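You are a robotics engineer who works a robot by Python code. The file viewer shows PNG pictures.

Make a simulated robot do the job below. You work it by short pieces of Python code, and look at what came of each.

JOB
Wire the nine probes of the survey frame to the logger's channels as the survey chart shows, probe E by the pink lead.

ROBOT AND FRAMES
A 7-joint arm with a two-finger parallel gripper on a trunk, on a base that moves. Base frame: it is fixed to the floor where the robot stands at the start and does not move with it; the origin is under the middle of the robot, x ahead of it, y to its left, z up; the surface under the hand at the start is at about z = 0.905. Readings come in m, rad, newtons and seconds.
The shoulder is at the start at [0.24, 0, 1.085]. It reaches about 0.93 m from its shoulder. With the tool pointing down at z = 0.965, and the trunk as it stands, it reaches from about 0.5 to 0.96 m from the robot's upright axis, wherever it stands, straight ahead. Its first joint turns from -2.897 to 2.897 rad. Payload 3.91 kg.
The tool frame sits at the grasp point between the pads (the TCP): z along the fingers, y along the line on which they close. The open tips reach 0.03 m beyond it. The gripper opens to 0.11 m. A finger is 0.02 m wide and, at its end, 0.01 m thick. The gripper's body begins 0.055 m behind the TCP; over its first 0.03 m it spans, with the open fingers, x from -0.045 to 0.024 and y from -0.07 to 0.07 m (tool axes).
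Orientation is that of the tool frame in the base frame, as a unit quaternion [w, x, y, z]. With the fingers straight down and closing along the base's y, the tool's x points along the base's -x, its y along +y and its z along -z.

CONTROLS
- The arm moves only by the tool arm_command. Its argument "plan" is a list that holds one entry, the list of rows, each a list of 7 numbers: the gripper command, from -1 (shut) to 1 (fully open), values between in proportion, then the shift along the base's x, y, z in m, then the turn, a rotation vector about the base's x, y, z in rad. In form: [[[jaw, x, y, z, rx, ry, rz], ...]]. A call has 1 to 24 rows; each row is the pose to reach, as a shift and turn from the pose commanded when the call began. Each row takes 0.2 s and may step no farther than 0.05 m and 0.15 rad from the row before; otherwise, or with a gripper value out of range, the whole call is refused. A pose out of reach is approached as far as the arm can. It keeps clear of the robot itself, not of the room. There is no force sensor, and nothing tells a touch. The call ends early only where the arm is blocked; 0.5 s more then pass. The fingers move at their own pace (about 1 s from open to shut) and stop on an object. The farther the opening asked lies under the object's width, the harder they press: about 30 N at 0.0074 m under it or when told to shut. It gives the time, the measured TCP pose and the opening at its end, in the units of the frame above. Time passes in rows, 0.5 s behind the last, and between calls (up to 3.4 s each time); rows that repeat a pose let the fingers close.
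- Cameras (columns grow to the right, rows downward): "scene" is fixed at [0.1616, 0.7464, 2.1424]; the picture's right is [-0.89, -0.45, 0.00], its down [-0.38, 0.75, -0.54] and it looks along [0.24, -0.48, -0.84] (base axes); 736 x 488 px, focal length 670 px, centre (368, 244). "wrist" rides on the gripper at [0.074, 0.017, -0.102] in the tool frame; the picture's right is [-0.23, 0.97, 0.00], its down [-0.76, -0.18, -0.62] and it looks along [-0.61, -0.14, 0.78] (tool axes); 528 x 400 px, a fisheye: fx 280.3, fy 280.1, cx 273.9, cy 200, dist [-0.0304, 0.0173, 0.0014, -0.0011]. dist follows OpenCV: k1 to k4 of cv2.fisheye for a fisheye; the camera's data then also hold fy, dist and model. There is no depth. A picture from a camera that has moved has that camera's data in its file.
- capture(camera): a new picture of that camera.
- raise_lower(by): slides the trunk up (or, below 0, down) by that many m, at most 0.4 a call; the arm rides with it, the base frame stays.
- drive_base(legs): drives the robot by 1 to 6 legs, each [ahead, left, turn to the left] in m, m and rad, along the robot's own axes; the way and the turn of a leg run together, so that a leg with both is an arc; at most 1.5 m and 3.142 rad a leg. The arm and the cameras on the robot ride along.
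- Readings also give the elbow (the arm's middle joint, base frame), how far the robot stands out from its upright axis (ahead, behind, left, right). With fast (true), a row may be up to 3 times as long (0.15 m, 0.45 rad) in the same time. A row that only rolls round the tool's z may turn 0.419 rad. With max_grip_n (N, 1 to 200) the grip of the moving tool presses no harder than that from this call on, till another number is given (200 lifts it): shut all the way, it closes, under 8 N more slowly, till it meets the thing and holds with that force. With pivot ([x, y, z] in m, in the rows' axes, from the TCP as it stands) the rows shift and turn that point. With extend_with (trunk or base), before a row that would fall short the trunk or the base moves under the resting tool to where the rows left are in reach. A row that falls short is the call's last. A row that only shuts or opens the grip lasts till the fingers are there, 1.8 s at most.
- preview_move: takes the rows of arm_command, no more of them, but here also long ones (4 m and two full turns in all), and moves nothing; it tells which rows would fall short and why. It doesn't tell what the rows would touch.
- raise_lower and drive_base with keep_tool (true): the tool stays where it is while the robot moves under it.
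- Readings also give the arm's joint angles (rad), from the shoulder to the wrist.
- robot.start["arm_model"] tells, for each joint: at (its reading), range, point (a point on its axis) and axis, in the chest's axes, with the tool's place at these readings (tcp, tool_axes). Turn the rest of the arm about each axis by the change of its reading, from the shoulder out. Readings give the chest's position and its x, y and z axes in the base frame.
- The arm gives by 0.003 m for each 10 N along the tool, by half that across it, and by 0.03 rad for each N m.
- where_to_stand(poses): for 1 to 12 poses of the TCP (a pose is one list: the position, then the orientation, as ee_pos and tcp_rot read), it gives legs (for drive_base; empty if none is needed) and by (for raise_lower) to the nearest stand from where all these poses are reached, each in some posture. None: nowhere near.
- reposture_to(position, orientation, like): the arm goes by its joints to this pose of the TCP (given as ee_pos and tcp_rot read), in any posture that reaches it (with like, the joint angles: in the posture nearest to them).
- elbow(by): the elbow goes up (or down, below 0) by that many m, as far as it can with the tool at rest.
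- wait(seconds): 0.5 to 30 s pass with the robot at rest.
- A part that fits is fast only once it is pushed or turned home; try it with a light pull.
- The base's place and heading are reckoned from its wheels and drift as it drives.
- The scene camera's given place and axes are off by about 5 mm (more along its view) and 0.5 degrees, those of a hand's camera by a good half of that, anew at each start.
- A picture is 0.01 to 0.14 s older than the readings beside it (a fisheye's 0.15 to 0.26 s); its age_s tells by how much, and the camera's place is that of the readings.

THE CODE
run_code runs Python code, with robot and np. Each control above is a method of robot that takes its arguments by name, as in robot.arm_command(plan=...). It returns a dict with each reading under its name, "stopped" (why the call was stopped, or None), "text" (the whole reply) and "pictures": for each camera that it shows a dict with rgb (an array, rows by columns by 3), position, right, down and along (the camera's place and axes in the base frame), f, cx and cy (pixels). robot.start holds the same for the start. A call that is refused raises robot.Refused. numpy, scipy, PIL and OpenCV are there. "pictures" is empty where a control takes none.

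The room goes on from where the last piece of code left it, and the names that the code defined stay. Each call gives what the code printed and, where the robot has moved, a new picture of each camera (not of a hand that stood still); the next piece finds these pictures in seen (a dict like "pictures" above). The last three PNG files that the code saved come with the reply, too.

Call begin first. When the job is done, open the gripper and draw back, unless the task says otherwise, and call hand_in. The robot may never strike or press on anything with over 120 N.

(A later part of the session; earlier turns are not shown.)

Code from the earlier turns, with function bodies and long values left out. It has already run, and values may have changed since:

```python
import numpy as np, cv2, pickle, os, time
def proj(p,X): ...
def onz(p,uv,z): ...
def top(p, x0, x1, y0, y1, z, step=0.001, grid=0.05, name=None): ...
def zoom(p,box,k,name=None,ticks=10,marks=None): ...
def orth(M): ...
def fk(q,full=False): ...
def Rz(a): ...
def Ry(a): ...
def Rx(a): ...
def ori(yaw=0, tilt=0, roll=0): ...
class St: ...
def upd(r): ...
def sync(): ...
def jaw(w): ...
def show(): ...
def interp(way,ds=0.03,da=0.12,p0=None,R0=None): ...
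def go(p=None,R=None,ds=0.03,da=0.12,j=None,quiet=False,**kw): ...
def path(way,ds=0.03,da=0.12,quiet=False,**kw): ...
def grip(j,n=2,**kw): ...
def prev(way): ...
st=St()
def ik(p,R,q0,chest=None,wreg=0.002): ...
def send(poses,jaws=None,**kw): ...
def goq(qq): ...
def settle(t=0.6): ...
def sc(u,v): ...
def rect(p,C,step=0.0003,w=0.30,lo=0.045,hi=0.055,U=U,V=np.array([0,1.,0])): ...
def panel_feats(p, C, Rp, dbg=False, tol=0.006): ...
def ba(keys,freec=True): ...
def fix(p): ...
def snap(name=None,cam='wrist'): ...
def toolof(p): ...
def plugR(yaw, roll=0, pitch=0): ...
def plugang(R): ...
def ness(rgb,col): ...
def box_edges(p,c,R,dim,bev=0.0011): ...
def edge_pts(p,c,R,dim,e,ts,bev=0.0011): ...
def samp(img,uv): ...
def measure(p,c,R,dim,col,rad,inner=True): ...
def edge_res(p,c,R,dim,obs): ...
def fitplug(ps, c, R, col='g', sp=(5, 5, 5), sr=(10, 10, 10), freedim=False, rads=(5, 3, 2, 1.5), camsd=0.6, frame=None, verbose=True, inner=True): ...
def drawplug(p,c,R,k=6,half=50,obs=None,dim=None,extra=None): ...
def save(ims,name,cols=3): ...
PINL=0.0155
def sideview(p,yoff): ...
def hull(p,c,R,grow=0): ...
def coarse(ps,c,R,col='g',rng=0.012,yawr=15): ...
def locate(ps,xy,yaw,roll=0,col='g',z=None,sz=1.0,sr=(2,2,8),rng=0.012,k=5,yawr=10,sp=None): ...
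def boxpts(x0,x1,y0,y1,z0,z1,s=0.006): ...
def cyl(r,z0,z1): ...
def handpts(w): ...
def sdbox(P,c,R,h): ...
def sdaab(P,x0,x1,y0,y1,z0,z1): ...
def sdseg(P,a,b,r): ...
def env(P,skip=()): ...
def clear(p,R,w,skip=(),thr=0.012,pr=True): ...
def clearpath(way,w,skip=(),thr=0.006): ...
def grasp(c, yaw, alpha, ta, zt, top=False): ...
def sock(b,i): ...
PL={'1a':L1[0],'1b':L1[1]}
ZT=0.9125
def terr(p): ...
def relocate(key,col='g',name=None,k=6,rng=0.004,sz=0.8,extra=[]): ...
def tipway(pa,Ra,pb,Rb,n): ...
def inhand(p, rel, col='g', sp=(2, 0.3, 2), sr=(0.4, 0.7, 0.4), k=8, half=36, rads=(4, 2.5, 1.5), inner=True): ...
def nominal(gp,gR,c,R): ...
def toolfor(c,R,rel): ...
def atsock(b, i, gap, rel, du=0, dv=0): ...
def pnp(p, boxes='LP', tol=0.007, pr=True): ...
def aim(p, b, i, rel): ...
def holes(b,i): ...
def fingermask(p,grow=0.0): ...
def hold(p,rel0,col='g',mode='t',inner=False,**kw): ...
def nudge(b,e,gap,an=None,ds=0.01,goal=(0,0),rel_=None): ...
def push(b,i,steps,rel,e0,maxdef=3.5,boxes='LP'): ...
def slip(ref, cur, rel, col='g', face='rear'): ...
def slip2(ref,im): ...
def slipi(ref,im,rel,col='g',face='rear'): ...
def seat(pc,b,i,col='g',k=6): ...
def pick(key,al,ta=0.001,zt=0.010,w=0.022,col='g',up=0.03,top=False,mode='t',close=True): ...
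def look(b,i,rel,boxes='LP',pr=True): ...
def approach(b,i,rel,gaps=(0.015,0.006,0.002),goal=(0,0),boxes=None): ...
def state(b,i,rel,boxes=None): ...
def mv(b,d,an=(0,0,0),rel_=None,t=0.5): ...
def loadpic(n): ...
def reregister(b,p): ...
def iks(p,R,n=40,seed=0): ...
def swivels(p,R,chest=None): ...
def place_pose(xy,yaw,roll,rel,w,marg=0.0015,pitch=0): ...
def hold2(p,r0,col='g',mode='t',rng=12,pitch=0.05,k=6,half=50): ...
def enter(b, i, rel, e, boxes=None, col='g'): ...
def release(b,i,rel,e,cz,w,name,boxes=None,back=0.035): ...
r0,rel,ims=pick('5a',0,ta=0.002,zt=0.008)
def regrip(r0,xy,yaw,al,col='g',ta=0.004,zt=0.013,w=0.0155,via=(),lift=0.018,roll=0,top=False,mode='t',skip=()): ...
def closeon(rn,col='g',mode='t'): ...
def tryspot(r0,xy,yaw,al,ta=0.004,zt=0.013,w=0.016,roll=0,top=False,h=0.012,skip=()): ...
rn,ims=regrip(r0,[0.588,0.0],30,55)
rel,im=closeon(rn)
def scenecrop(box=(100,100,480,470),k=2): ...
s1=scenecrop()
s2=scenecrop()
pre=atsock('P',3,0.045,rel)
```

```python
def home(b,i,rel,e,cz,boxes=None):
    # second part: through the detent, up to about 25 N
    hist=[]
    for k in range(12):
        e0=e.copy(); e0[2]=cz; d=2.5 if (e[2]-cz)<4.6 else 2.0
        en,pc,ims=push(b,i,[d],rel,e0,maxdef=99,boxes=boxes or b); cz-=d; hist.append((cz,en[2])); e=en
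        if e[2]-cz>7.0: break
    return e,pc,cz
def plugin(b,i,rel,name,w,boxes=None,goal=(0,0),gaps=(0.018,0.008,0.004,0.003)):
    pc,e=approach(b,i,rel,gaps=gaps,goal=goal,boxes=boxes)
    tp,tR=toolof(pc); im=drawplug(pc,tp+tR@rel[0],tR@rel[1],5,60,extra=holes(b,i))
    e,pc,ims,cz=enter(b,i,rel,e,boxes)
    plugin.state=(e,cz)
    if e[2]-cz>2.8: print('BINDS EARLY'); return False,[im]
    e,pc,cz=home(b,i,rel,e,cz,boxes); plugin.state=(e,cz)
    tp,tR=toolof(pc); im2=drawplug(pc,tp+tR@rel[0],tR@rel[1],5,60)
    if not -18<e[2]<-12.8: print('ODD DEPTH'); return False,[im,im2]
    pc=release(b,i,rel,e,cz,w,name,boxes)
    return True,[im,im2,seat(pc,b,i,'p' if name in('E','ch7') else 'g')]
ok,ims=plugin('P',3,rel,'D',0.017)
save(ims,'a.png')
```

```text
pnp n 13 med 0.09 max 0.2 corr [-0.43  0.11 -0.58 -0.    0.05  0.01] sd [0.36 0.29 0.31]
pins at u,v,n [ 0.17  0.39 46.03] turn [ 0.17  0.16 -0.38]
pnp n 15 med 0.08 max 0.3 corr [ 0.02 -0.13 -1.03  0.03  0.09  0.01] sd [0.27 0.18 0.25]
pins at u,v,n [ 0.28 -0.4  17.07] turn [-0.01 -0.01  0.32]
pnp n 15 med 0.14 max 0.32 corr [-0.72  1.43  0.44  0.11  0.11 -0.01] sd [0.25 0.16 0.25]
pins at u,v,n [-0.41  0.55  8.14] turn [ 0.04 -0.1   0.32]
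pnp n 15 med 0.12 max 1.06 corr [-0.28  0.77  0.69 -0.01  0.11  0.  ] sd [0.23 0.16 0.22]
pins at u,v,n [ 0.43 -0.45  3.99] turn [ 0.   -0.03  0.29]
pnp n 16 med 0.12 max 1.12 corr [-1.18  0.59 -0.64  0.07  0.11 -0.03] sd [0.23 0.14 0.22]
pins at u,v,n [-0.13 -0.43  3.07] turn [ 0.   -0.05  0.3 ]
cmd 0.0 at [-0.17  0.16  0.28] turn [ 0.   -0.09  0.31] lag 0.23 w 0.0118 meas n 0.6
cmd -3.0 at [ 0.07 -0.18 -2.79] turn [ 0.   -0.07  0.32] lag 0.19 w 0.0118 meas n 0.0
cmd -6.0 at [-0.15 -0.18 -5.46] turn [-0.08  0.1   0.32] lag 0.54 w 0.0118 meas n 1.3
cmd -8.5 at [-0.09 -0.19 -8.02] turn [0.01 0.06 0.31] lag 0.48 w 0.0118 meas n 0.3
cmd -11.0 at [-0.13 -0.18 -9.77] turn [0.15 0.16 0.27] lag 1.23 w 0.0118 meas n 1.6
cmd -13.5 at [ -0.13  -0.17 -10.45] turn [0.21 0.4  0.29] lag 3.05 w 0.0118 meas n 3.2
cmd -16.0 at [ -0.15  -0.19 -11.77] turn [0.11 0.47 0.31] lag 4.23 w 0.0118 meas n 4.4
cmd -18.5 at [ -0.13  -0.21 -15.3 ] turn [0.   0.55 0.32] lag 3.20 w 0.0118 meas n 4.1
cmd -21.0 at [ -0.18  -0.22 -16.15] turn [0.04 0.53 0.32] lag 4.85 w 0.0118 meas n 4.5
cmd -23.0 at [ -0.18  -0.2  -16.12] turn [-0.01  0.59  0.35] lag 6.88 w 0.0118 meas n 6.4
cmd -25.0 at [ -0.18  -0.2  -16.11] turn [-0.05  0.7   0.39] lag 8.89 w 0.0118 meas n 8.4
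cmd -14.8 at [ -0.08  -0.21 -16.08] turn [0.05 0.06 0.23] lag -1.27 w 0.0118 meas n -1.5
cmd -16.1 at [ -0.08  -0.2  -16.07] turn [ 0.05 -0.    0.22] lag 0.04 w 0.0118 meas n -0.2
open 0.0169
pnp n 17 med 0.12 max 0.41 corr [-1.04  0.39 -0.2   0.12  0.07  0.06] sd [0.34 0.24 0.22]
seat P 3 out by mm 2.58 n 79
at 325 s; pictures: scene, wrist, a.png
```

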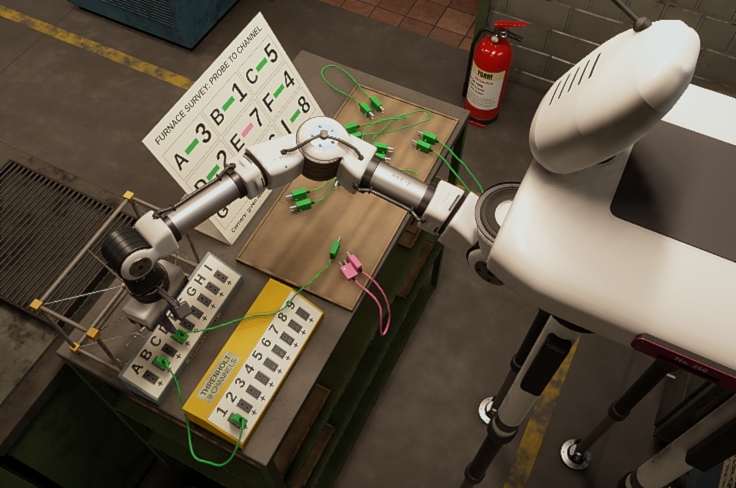

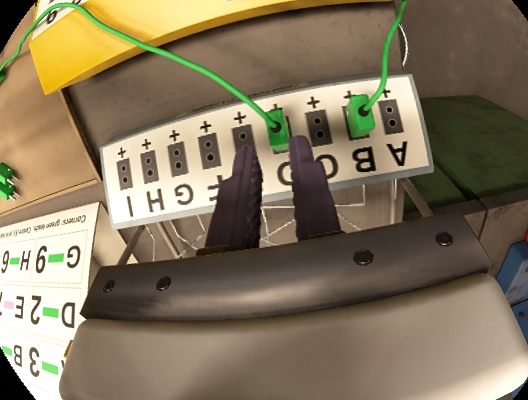

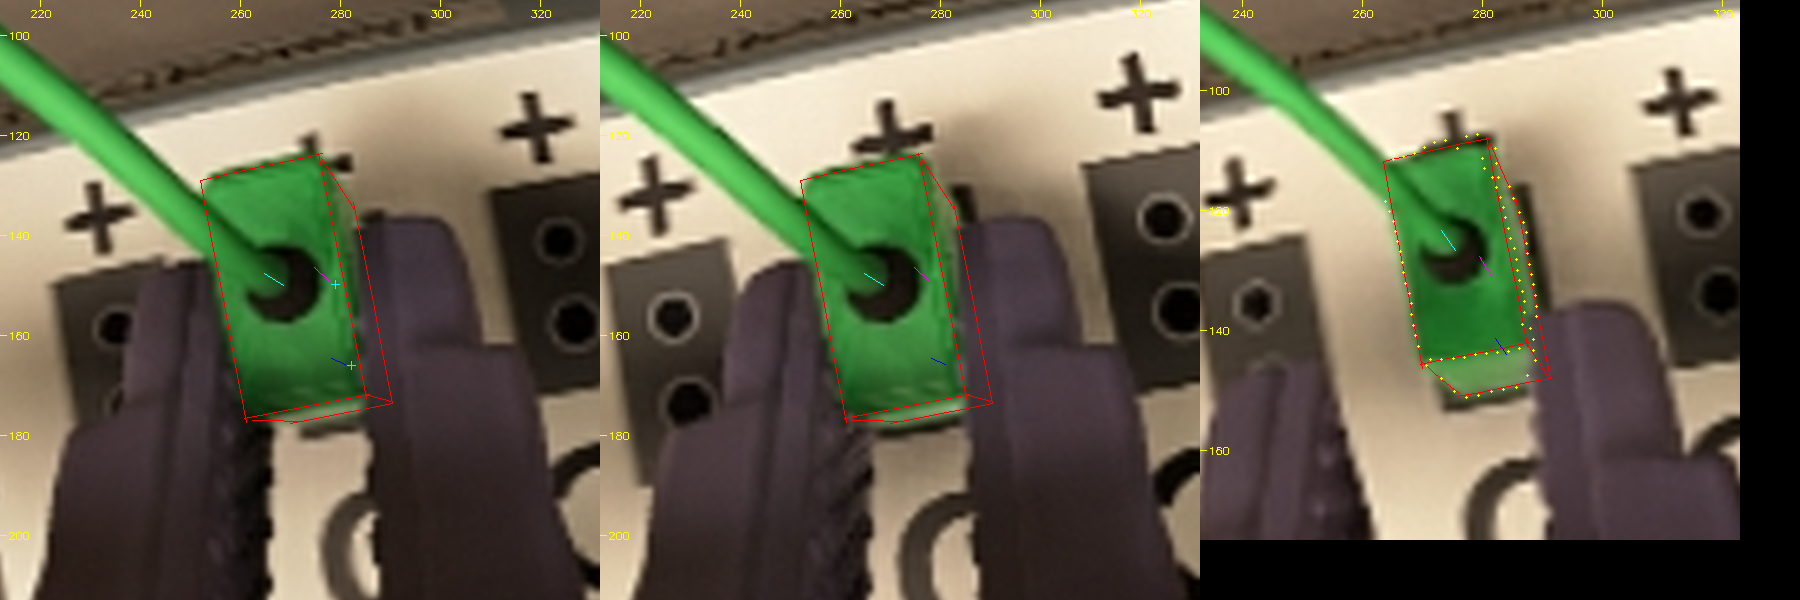

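```python
def pluscheck(p,c,R):
    # brightness of the mark's place on the thin side against the thick side
    sg=np.sign(R[:,2]@(p['position']-c)); out=[]
    for w_ in (-1,1):
        g=np.array([[0.0085+a,w_*0.0065+b,sg*0.0061] for a in np.arange(-.003,.0031,.0005) for b in np.arange(-.003,.0031,.0005)])
        v=samp(p['rgb'].astype(np.float32),proj(p,c+g@R.T)[None])[0]; out.append(np.percentile(v.min(1),90))
    view=np.degrees(np.arcsin(abs(R[:,2]@(p['position']-c))/np.linalg.norm(p['position']-c)))
    print('plus: thin side %.0f thick side %.0f (view %.0f deg)'%(out[0],out[1],view),'OK' if out[0]>out[1]+15 else 'FLIPPED?'); return out[0]>out[1]+15
S=seen['scene']; g=onz(S,[[335,247],[340,238],[331,258]],ZT+0.012); print(g)
go([0.64,0.28,1.10],ori(0,0),j=jaw(0.07),quiet=True); go([0.565,0.08,1.0],ori(0,10)); settle(); p=snap()
top(p,0.48,0.68,-0.03,0.20,ZT+0.012,0.0004,grid=0.02,name='a.png');
```

```text
[[0.5719 0.0935 0.9245]
 [0.5732 0.0683 0.9245]
 [0.5664 0.1216 0.9245]]
t 328.6 p [0.5657 0.081  1.    ] perr [0.7 1.  0. ] rerr [0.22 0.13 0.13] w 0.0699 q [ 1.28  1.73 -1.5   2.46  1.57 -1.42  1.2 ] elb [0.361, -0.2408, 1.2285] stop None
at 329 s; pictures: scene, wrist, a.png
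```

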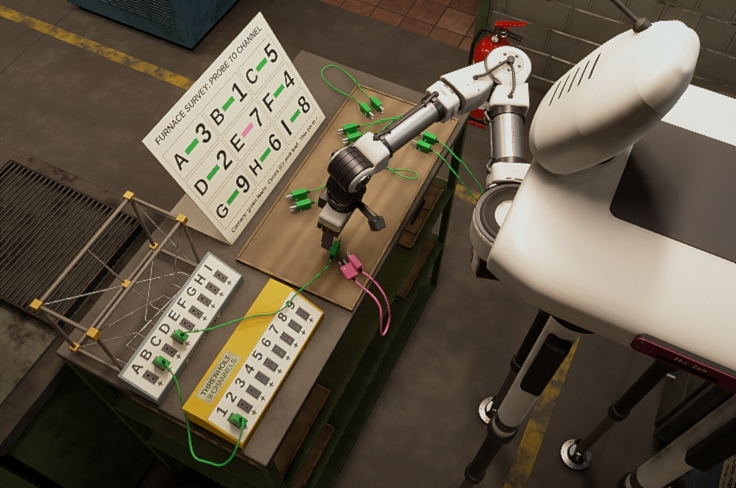

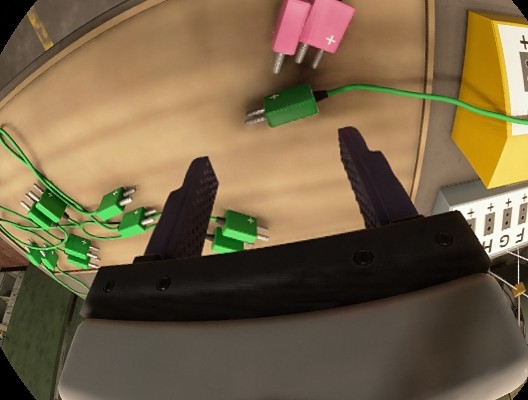

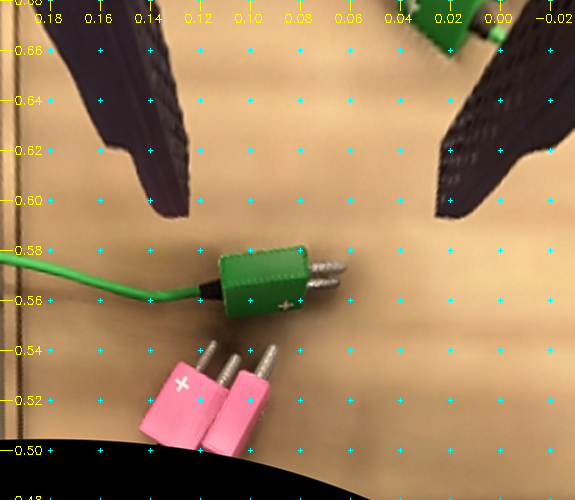

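```python
c,R,im=locate([p],[0.567,0.093],-84); PL['5b']=(c,R); pluscheck(p,c,R); yaw=plugang(R)[0]
for al in (0,20,28,33):
    g=grasp(c,yaw,al,0.001,ZT+0.010); print(al,prev([(g[0]+[0,0,0.04],ori(yaw/2,0)),(g[0]+[0,0,0.03],g[1]),g])[:170],end=' '); clear(*g,0.022,skip=['5b'],thr=0.02)
swivels(*grasp(c,yaw,30,0.001,ZT+0.010))
save(im,'a.png')
```

```text
plug [0.5659 0.0947 0.9253] yaw,roll,pitch [-82.9  -0.3  -0.1] n [104] med 0.1 sd [0.12 0.28 0.52 0.33 0.56 0.43]
plus: thin side 90 thick side 24 (view 29 deg) OK
0 every row is in reach clear [(3.0, 'finger', 'pb'), (4.8, 'finger', 'pa'), (10.0, 'finger', 'tray'), (16.0, 'finger', 'table')]
20 every row is in reach clear [(2.7, 'finger', 'pb'), (4.7, 'finger', 'pa'), (6.6, 'finger', 'tray'), (12.6, 'finger', 'table')]
28 every row is in reach clear [(2.2, 'finger', 'pb'), (4.7, 'finger', 'pa'), (5.3, 'finger', 'tray'), (11.3, 'finger', 'table'), (17.9, 'cam', 'logger')]
33 every row is in reach clear [(1.9, 'finger', 'pb'), (4.6, 'finger', 'pa'), (4.6, 'finger', 'tray'), (6.1, 'cam', 'logger'), (10.6, 'finger', 'table')]
[ 0.23  2.52 -2.5   2.33  1.91 -0.94  2.87] margin -0.35 [0.46 0.06 1.44]
[ 0.45  2.38 -2.25  2.33  1.8  -1.13  2.93] margin -0.22 [0.48 0.   1.41]
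[ 0.65  2.14 -2.    2.33  1.66 -1.41  2.98] margin 0.02 [ 0.49 -0.07  1.35]
[ 0.79  1.7  -1.75  2.33  1.46 -1.87  2.98] margin 0.03 [ 0.5  -0.14  1.21]
[ 0.82  1.13 -1.5   2.33  1.1  -2.42  2.78] margin -0.41 [ 0.47 -0.12  1.01]
[ 0.72  0.71 -1.25  2.33  0.41 -2.72  2.2 ] margin -0.72 [ 0.43 -0.04  0.9 ]
[ 0.54  0.5  -1.    2.33 -0.24 -2.74  1.6 ] margin -0.74 [0.4  0.02 0.86]
[ 0.33  0.39 -0.75  2.33  2.56 -3.6  -1.85] margin -1.59 [0.39 0.06 0.84]
at 329 s; pictures: scene, wrist, a.png
```

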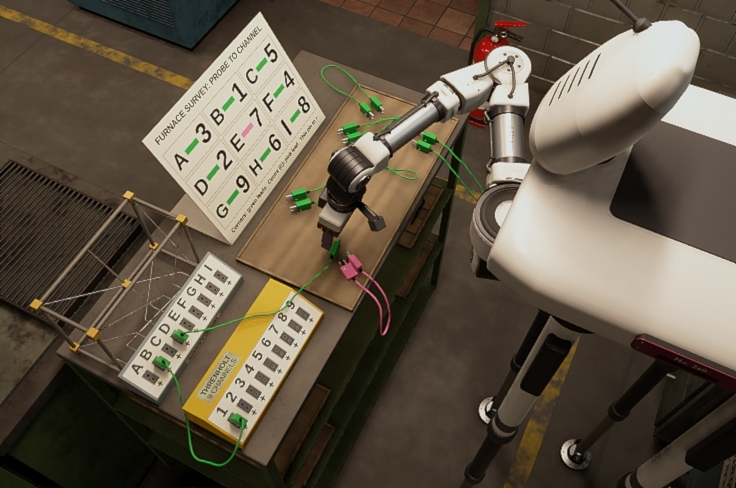

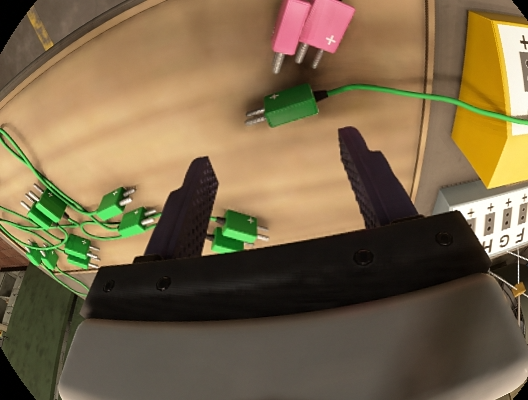

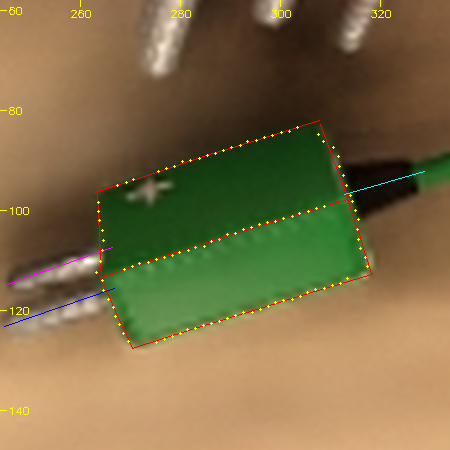

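```python
def pick(key,al,ta=0.001,zt=0.010,w=0.022,col='g',up=0.03,top=False,mode='t',dyaw=0,hover=None):
    c,R=PL[key]; g=grasp(c,plugang(R)[0]+dyaw,al,ta,ZT+zt,top)
    go(g[0]+[0,0,up],g[1],j=jaw(w),quiet=True); settle()
    p,im=relocate(key,col); e=terr(p); c,R=PL[key]; yaw=plugang(R)[0]+dyaw
    g=grasp(c,yaw,al,ta,ZT+zt,top); cl=clear(*g,w,skip=[key],thr=0.008); assert not cl or cl[0][0]>0.5
    e=np.clip(e,-0.0012,0.0012)*[1,1,0]
    go(g[0]-e+[0,0,0.012],g[1],ds=0.012,quiet=True)
    go(g[0]-e,g[1],ds=0.006); settle(0.5); pA=snap()
    an=plugang(R); Rn=plugR(yaw,90*np.round(an[1]/90)); r0=nominal(*g,[c[0],c[1],ZT+(0.012 if mode=='t' else 0.006)],Rn)
    print('width',grip(-1,3)); settle(0.5); pB=snap('grip')
    r1,im2=hold2(pB,r0,col,mode,rng=5)
    return r0,r1,[im,zoom(pA,(220,100,330,210),5),im2]
go([0.57,0.09,1.0],ori(-45,5),quiet=True)
r0,rel,ims=pick('5b',28,w=0.020,dyaw=5)
go(st.cp+[0.005,0.01,0.05],ds=0.015); settle(); p=snap(); r2,im=hold2(p,r0,rng=5)
save(ims+[im],'a.png',2)
```

```text
plug [0.5661 0.0943 0.9251] yaw,roll,pitch [-82.3  -0.3  -1.5] n [113] med 0.16 sd [0.43 0.05 0.36 0.22 0.49 0.18]
clear [(3.8, 'finger', 'pb'), (5.3, 'finger', 'tray'), (5.4, 'finger', 'pa')]
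t 334.9 p [0.5621 0.1062 0.9494] perr [ 0.0439 -0.5799  0.4116] rerr [ 0.01 -0.05 -0.13] w 0.0205 q [ 0.79  1.87 -1.82  2.37  1.49 -1.66  2.91] elb [0.4923, -0.1332, 1.2634] stop None
width 0.0117
in hand: shift a,w,t [0.01 0.22 0.36] turn [-0.01  0.01  0.  ] n 46 med 0.3 c [ 0.7 -0.4 27.1]
   total shift [-0.99  0.22  0.36]
t 338.4 p [0.5675 0.1147 0.9984] perr [ 0.4439 -2.0799 -0.5884] rerr [ 0.01 -0.05 -0.13] w 0.0117 q [ 0.8   1.94 -1.68  2.35  1.63 -1.7   2.86] elb [0.4891, -0.1299, 1.2933] stop None
in hand: shift a,w,t [-0.56 -0.02 -0.  ] turn [0.   0.   0.01] n 58 med 0.19 c [ 0.4  0.  27.5]
   total shift [-0.56 -0.02 -0.  ]
at 339 s; pictures: scene, wrist, a.png
```

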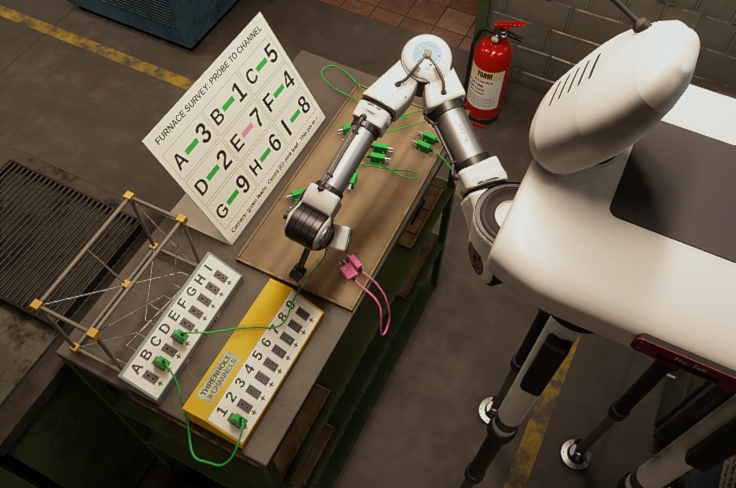

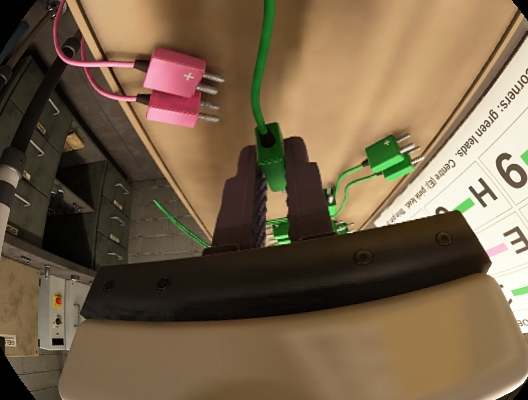

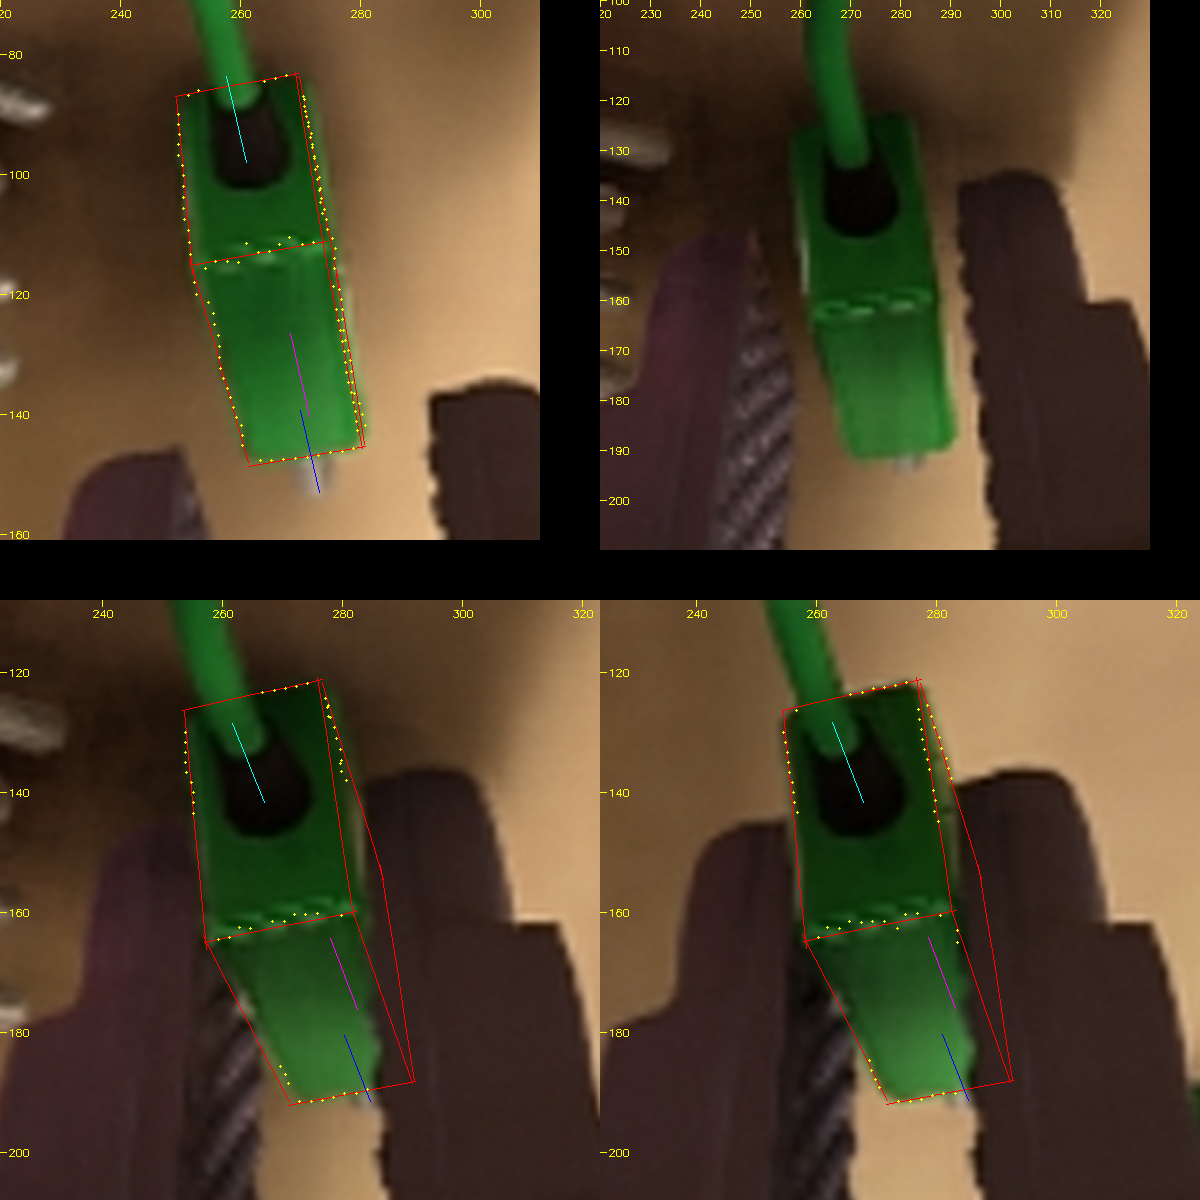

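```python
rel=r2; PL.pop('5b')
def tologger(i,rel,first=None,over=0.13):
    pre=atsock('L',i,0.05,rel); y=pre[0][1]
    way=([first] if first else [])+[([0.58,max(y-0.10,0.24),1.11],ori(-55,-5)),([0.56,min(y+over,0.62),1.11],ori(-55,-10)),([0.545,y+0.05,1.09],ori(-20,-20)),pre]
    t=prev(way+[atsock('L',i,-0.025,rel)]); assert 'every row' in t,t
    clearpath(way,0.012); clear(*atsock('L',i,-PINL,rel),0.017,thr=0.01)
    path(way,ds=0.02); settle(); return look('L',i,rel,'L')
pc,e,an=tologger(1,rel,first=([0.59,0.2,1.08],ori(-60,5)))
```

```text
path clear {}
clear [(5.3, 'finger', 'ch1'), (5.7, 'finger', 'logger')]
t 347.5 p [0.5199 0.4774 1.047 ] perr [ 1.5591 -1.0913  1.1226] rerr [ 0.24  0.13 -0.02] w 0.0116 q [ 0.    1.54 -1.39  1.56  2.1  -1.73  1.66] elb [0.5888, 0.1225, 1.1569] stop None
pnp n 11 med 0.09 max 0.4 corr [-0.21  0.75 -0.63 -0.01  0.05  0.1 ] sd [0.41 0.29 0.91]
pins at u,v,n [ 2.43  0.08 48.96] turn [ 0.05  0.16 -0.06]
at 348 s; pictures: scene, wrist
```

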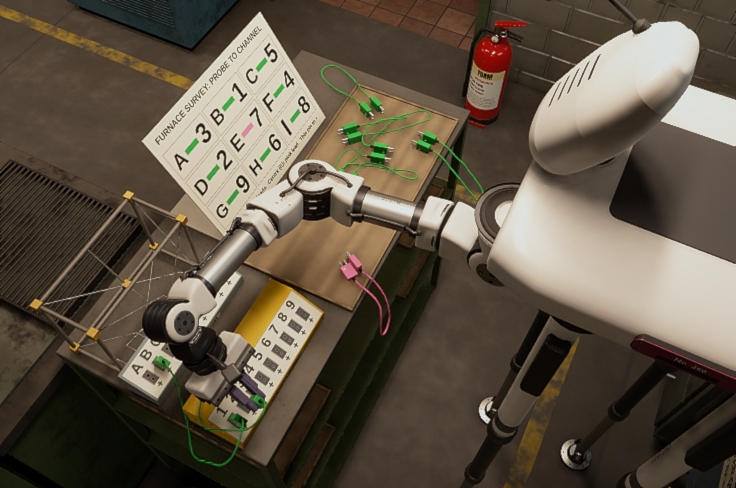

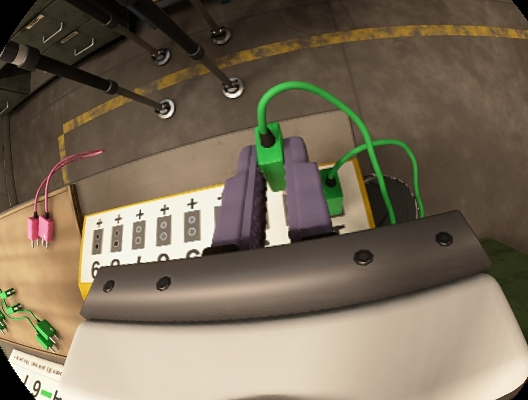

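```python
ok,ims=plugin('L',1,rel,'ch2',0.017,goal=(-0.3,0))
save(ims,'a.png')
```

```text
pnp n 11 med 0.09 max 0.4 corr [-0.23  0.78 -0.59 -0.01  0.05  0.11] sd [0.41 0.29 0.91]
pins at u,v,n [ 2.44  0.1  49.  ] turn [ 0.06  0.16 -0.06]
pnp n 13 med 0.11 max 0.34 corr [ 0.16  0.5  -0.96  0.05  0.05 -0.02] sd [0.29 0.21 0.73]
pins at u,v,n [-0.89 -1.06 18.38] turn [ 0.02  0.24 -0.13]
pnp n 14 med 0.1 max 0.26 corr [-1.11  1.1   0.08  0.    0.08  0.05] sd [0.26 0.18 0.68]
pins at u,v,n [ 0.84  0.06 10.34] turn [-0.    0.35 -0.15]
pnp n 14 med 0.07 max 0.14 corr [ 0.37  0.39 -0.93 -0.02  0.09 -0.02] sd [0.22 0.19 0.66]
pins at u,v,n [-2.19  0.84  1.95] turn [-0.02  0.19 -0.12]
pnp n 14 med 0.08 max 0.19 corr [ 0.89  0.69 -1.17 -0.    0.09  0.05] sd [0.22 0.18 0.66]
pins at u,v,n [-1.23 -0.39  2.29] turn [-0.07  0.24 -0.09]
cmd -0.5 at [-0.74  0.47 -0.31] turn [-0.01  0.24 -0.1 ] lag 0.16 w 0.0116 meas n 0.5
cmd -3.2 at [-0.49  0.05 -2.67] turn [-0.03  0.22 -0.13] lag 0.57 w 0.0116 meas n 0.4
cmd -6.0 at [-0.26 -0.32 -4.99] turn [-0.15  0.44  0.  ] lag 1.01 w 0.0116 meas n -0.3
cmd -8.5 at [-0.33 -0.42 -7.54] turn [ 0.02  0.38 -0.11] lag 0.96 w 0.0116 meas n 1.6
cmd -11.0 at [-0.16 -0.25 -9.35] turn [-0.22  0.38  0.13] lag 1.65 w 0.0116 meas n 1.1
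cmd -13.5 at [ -0.17  -0.33 -10.43] turn [-0.24  0.54  0.15] lag 3.07 w 0.0116 meas n 2.8
cmd -16.0 at [ -0.11  -0.17 -11.22] turn [-0.15  0.51  0.16] lag 4.78 w 0.0116 meas n 5.0
cmd -18.0 at [ -0.27  -0.29 -14.5 ] turn [-0.23  0.42  0.25] lag 3.50 w 0.0116 meas n 1.7
cmd -20.5 at [ -0.32  -0.36 -15.72] turn [-0.27  0.5   0.26] lag 4.78 w 0.0116 meas n 4.9
cmd -22.5 at [ -0.35  -0.36 -15.74] turn [-0.26  0.52  0.31] lag 6.76 w 0.0116 meas n 6.9
cmd -24.5 at [ -0.33  -0.34 -15.72] turn [-0.17  0.66  0.32] lag 8.78 w 0.0116 meas n 8.8
cmd -14.4 at [ -0.32  -0.42 -15.78] turn [-0.35  0.13  0.13] lag -1.36 w 0.0116 meas n -1.1
cmd -15.7 at [ -0.3   -0.41 -15.76] turn [-0.34  0.1   0.13] lag -0.04 w 0.0116 meas n 0.2
open 0.0167
pnp n 15 med 0.11 max 0.24 corr [ 0.38  1.08 -0.3  -0.03  0.04 -0.09] sd [0.33 0.22 0.69]
seat L 1 out by mm 0.11 n 85
at 372 s; pictures: scene, wrist, a.png
```

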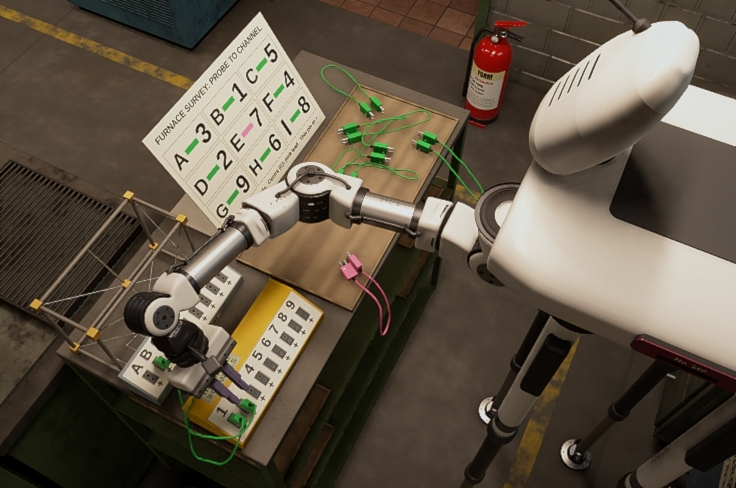

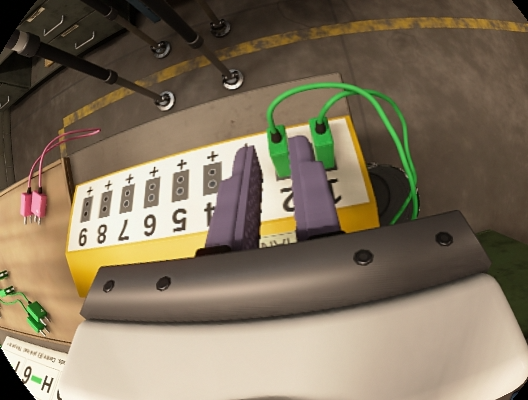

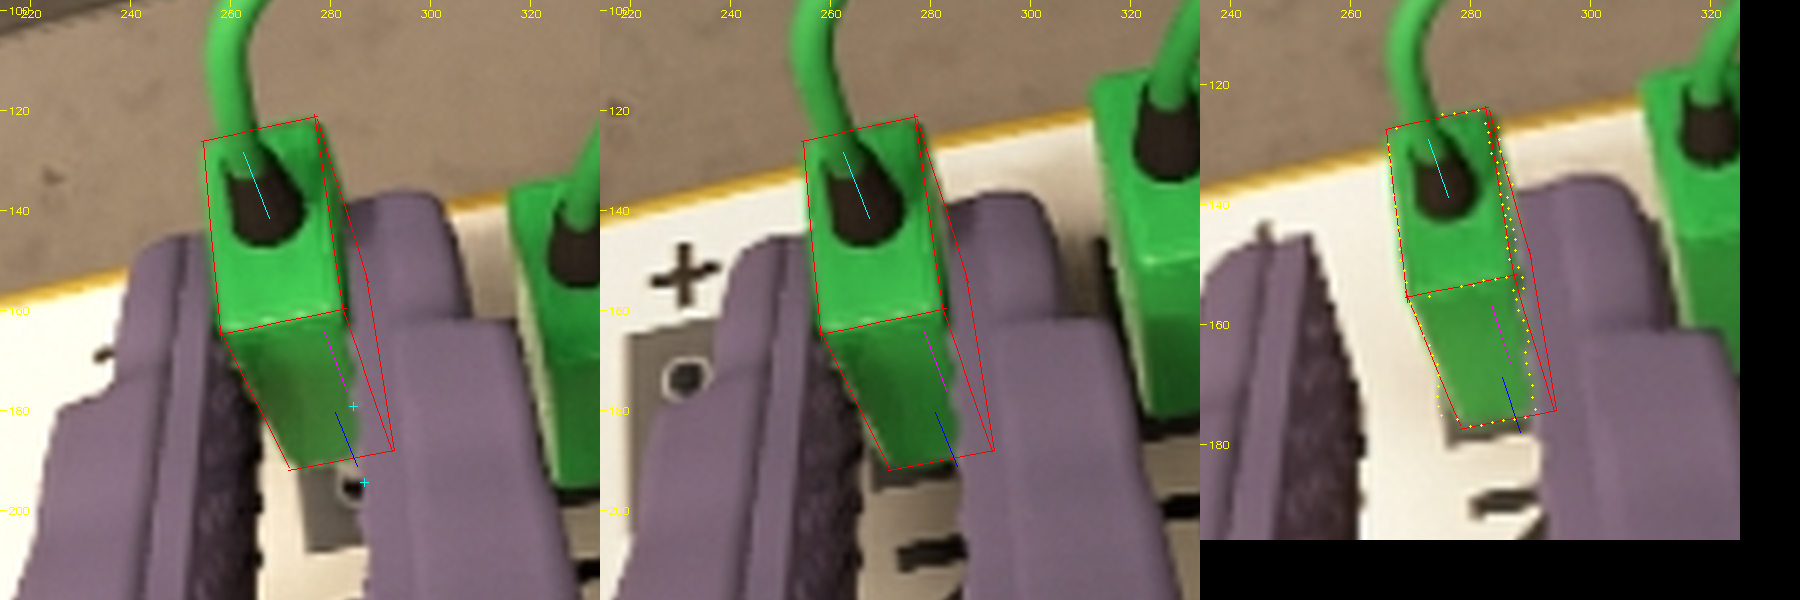

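```python
go(st.cp+[0,-0.02,0.06],quiet=True); go([0.62,0.2,1.10],ori(20,0),quiet=True); go([0.67,0.0,1.02],ori(48,10),j=jaw(0.05)); settle(); p=snap('v3')
for k in ('3a','3b','4a','4b'):
    print(k,end=' '); c,R=PL[k]; c,R,im=locate([p],c[:2],plugang(R)[0],rng=0.006); PL[k]=(c,R)
c,R=PL['3a']; yaw=plugang(R)[0]
for al in (50,52,54):
    g=grasp(c,yaw,al,0.004,ZT+0.013); print(al,prev([(g[0]+[0,0,0.03],g[1]),g])[:170],end=' '); clear(*g,0.022,skip=['3a'],thr=0.02)
top(p,0.48,0.78,-0.25,0.10,ZT+0.004,0.0004,grid=0.05,name='a.png');
```

```text
t 377.3 p [0.6714 0.0015 1.022 ] perr [1.4 1.5 2. ] rerr [-0.2   0.37 -0.26] w 0.0498 q [ 1.25  1.53 -1.34  2.01  1.66 -1.63 -0.06] elb [0.3732, -0.2409, 1.1401] stop None
3a plug [0.6842 0.022  0.9252] yaw,roll,pitch [47.1 -1.4 -0. ] n [87] med 0.11 sd [0.42 0.07 0.63 0.28 0.68 0.27]
3b plug [0.7071 0.0006 0.9256] yaw,roll,pitch [47.1  0.3  0.2] n [79] med 0.15 sd [0.43 0.16 0.64 0.32 0.66 0.31]
4a plug [ 0.6174 -0.0894  0.9245] yaw,roll,pitch [99.9  0.   0. ] n [0] med None sd [3. 3. 1. 2. 2. 8.]
4b plug [ 0.6503 -0.0849  0.9249] yaw,roll,pitch [98.6 -0.6  3.6] n [85] med 0.08 sd [0.14 0.18 0.63 0.43 0.47 0.38]
50 every row is in reach clear [(4.0, 'finger', '3b'), (5.3, 'finger', 'tray'), (11.3, 'finger', 'table')]
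52 every row is in reach clear [(3.7, 'finger', '3b'), (5.1, 'finger', 'tray'), (11.1, 'finger', 'table'), (18.1, 'cam', 'tray')]
54 every row is in reach clear [(3.5, 'finger', '3b'), (4.9, 'finger', 'tray'), (10.9, 'finger', 'table'), (12.0, 'cam', 'tray'), (18.0, 'cam', 'table')]
at 378 s; pictures: scene, wrist, a.png
```

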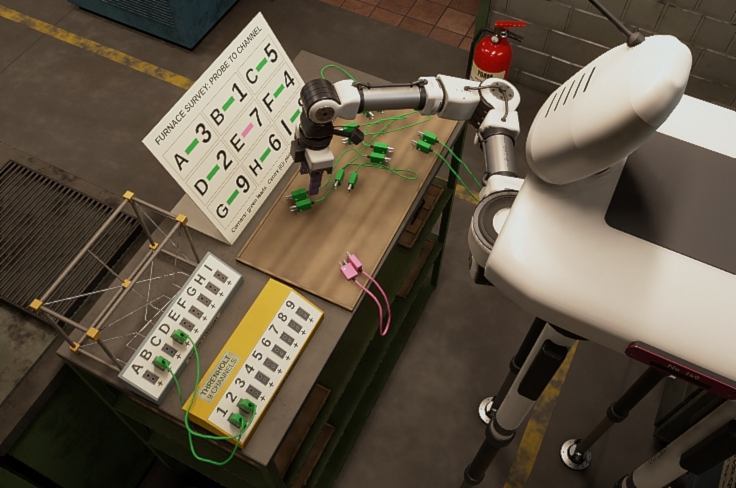

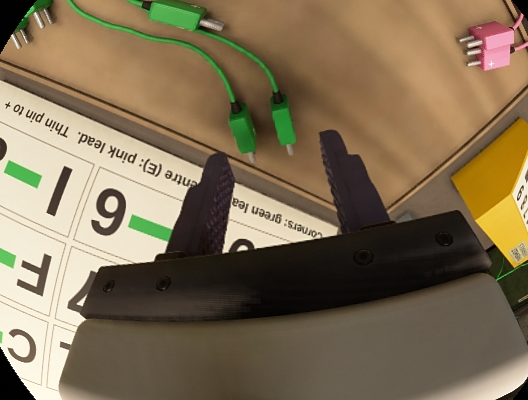

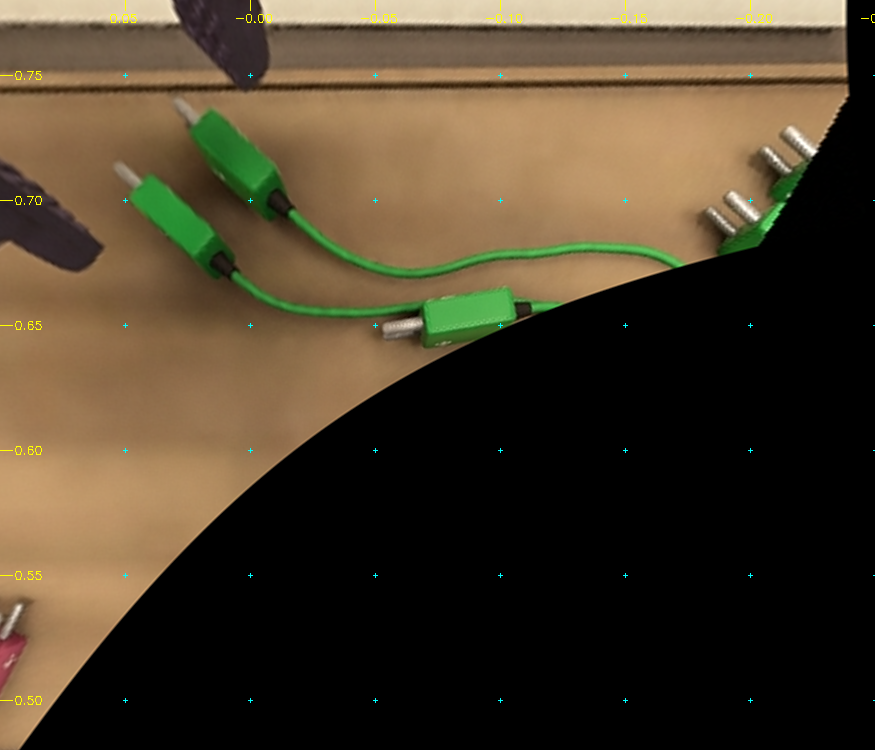

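```python
r0,rel,ims=pick('3a',54,ta=0.004,zt=0.013,w=0.021)
for gp_ in (0.02,-PINL-0.003): clear(*atsock('P',0,gp_,rel),0.017,thr=0.02)
save(ims,'a.png')
```

```text
plug [0.6844 0.0233 0.9245] yaw,roll,pitch [46.5 -0.2 -0.8] n [109] med 0.26 sd [0.55 0.07 0.18 0.28 0.3  0.23]
clear [(2.9, 'finger', '3b'), (4.9, 'finger', 'tray')]
t 381.8 p [0.6721 0.0092 0.9438] perr [ 2.2675 -0.5721  0.6664] rerr [-0.1   0.16 -0.25] w 0.0207 q [ 1.67  0.94 -1.47  2.18  1.46 -1.12 -0.44] elb [0.2355, -0.2055, 0.9328] stop None
width 0.0118
in hand: shift a,w,t [ 0.23  0.25 -0.19] turn [ 0.   -0.    0.02] n 44 med 0.21 c [ 4.   0.2 25.8]
   total shift [-1.77  0.25 -0.19]
clear [(8.9, 'finger', 'B')]
clear [(0.5, 'finger', 'B'), (1.5, 'finger', 'probe'), (9.7, 'body', 'frame'), (14.1, 'wrist', 'frame')]
at 384 s; pictures: scene, wrist, a.png
```

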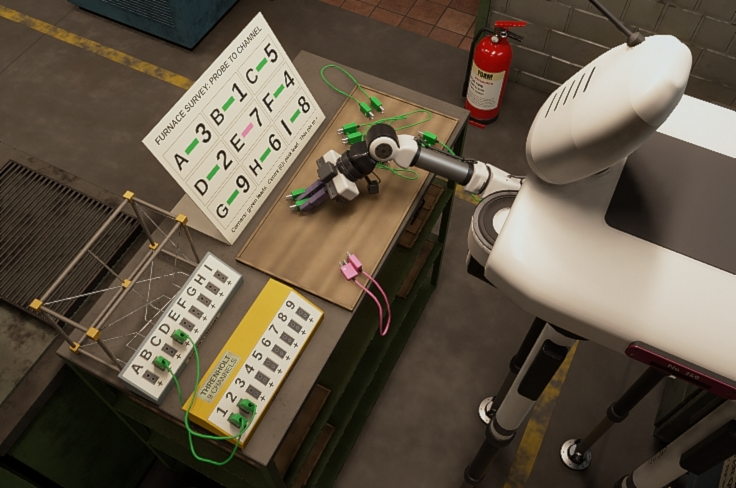

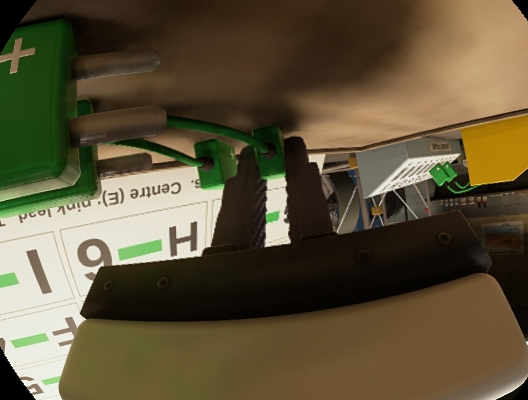

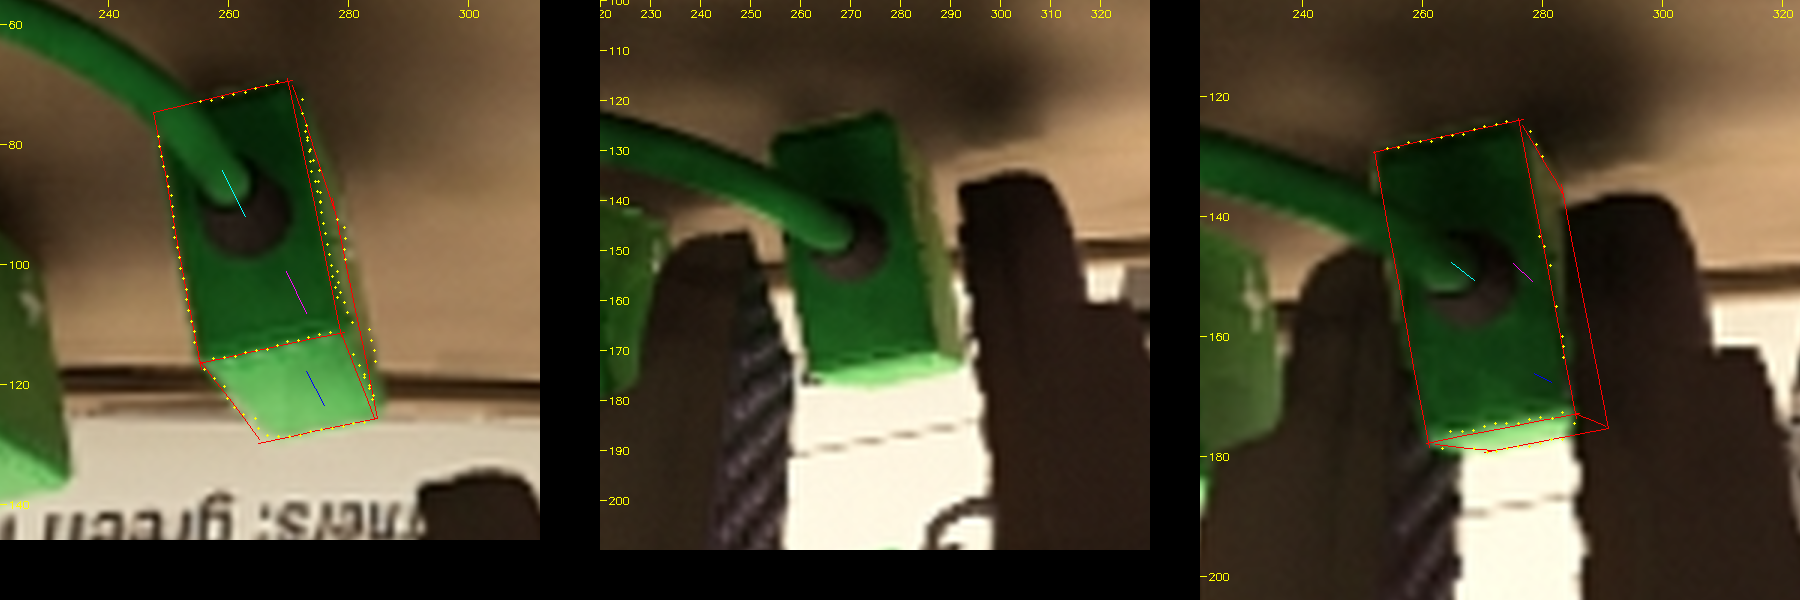

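```python
def elbow_to(z):
    r=robot.elbow(by=float(z-st.r['elbow'][2])); upd(r); print('elbow',r['elbow'],r.get('stopped'),'q',st.q.round(2))
PL.pop('3a'); PL.pop('3b')
go(st.cp+[0,0.005,0.03],ds=0.012); elbow_to(1.2)
path([([0.672,0.05,0.99],ori(35,20)),([0.665,0.12,1.02],ori(15,5))],ds=0.012,da=0.08); s1=scenecrop()
save([s1],'a.png')
```

```text
t 385.0 p [0.6712 0.0145 0.9732] perr [ 1.3675 -0.2721  0.0664] rerr [-0.15  0.14 -0.16] w 0.0118 q [ 1.63  0.98 -1.41  2.21  1.48 -1.15 -0.37] elb [0.2447, -0.2125, 0.947] stop None
elbow [0.25, -0.2665, 1.1991] None q [ 1.6   1.74 -1.81  2.21  2.05 -0.38 -0.58]
t 391.6 p [0.6676 0.1197 1.0195] perr [ 2.6 -0.3 -0.5] rerr [-0.06 -0.09 -0.28] w 0.0118 q [ 0.98  1.74 -1.43  2.06  1.72 -1.56  0.83] elb [0.4504, -0.1871, 1.1973] stop None
at 392 s; pictures: scene, wrist, a.png
```

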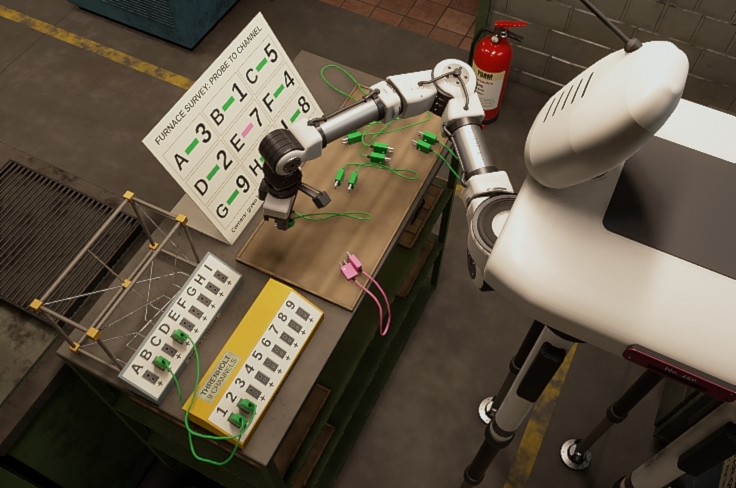

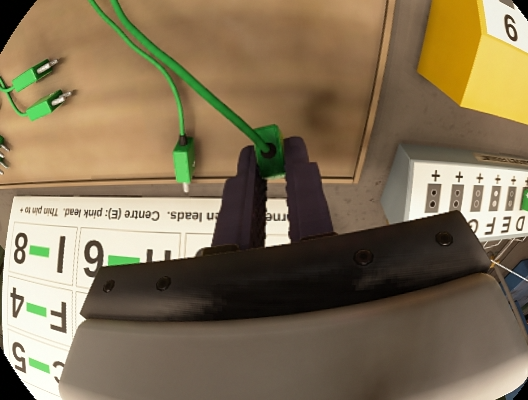

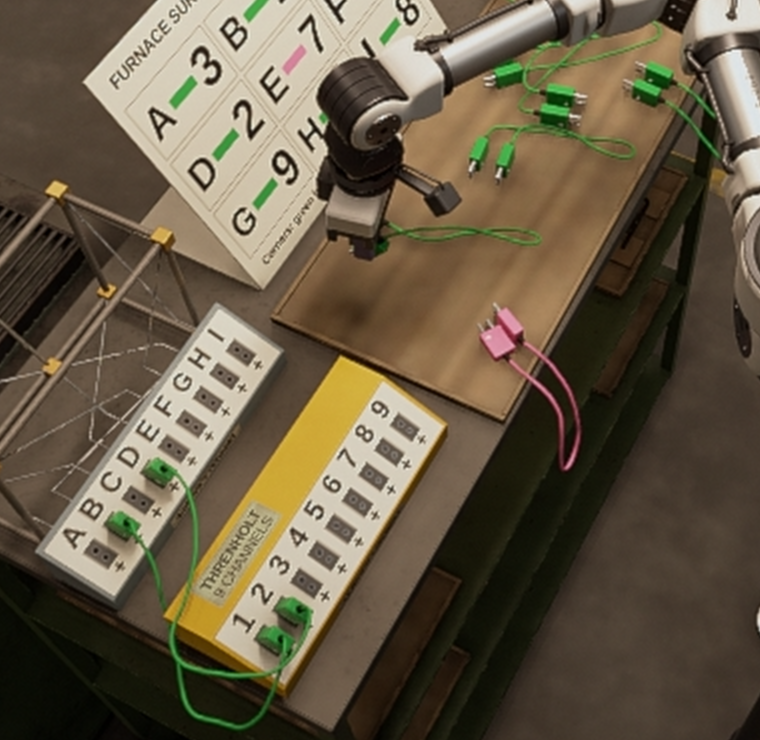

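```python
def toprobe(i,rel,first=None):
    pre=atsock('P',i,0.045,rel); y=pre[0][1]
    way=([first] if first else [])+[([0.675,max(y-0.12,0.2),1.10],ori(0,0)),([0.69,y,1.085],pre[1]),pre]
    t=prev(way+[atsock('P',i,-0.025,rel)]); assert 'every row' in t,t
    clearpath(way,0.012); clear(*atsock('P',i,-PINL,rel),0.0155,thr=0.012)
    path(way,ds=0.014); settle(); return look('P',i,rel,'P')
pc,e,an=toprobe(0,rel,first=([0.66,0.24,1.07],ori(5,0)))
```

```text
path clear {}
clear [(3.1, 'finger', 'B'), (4.5, 'finger', 'probe'), (11.2, 'body', 'frame')]
t 399.7 p [0.6993 0.5096 1.045 ] perr [ 0.8988 -0.4709  1.5492] rerr [-0.07 -0.05 -0.16] w 0.0118 q [-0.17  1.79 -1.6   1.05  1.87 -1.69  1.23] elb [0.5648, 0.1847, 1.213] stop None
pnp n 14 med 0.07 max 0.24 corr [-0.44  0.59 -0.68  0.06  0.03  0.01] sd [0.44 0.23 0.73]
pins at u,v,n [ 1.04  0.27 45.3 ] turn [-0.06  0.01 -0.12]
at 400 s; pictures: scene, wrist
```

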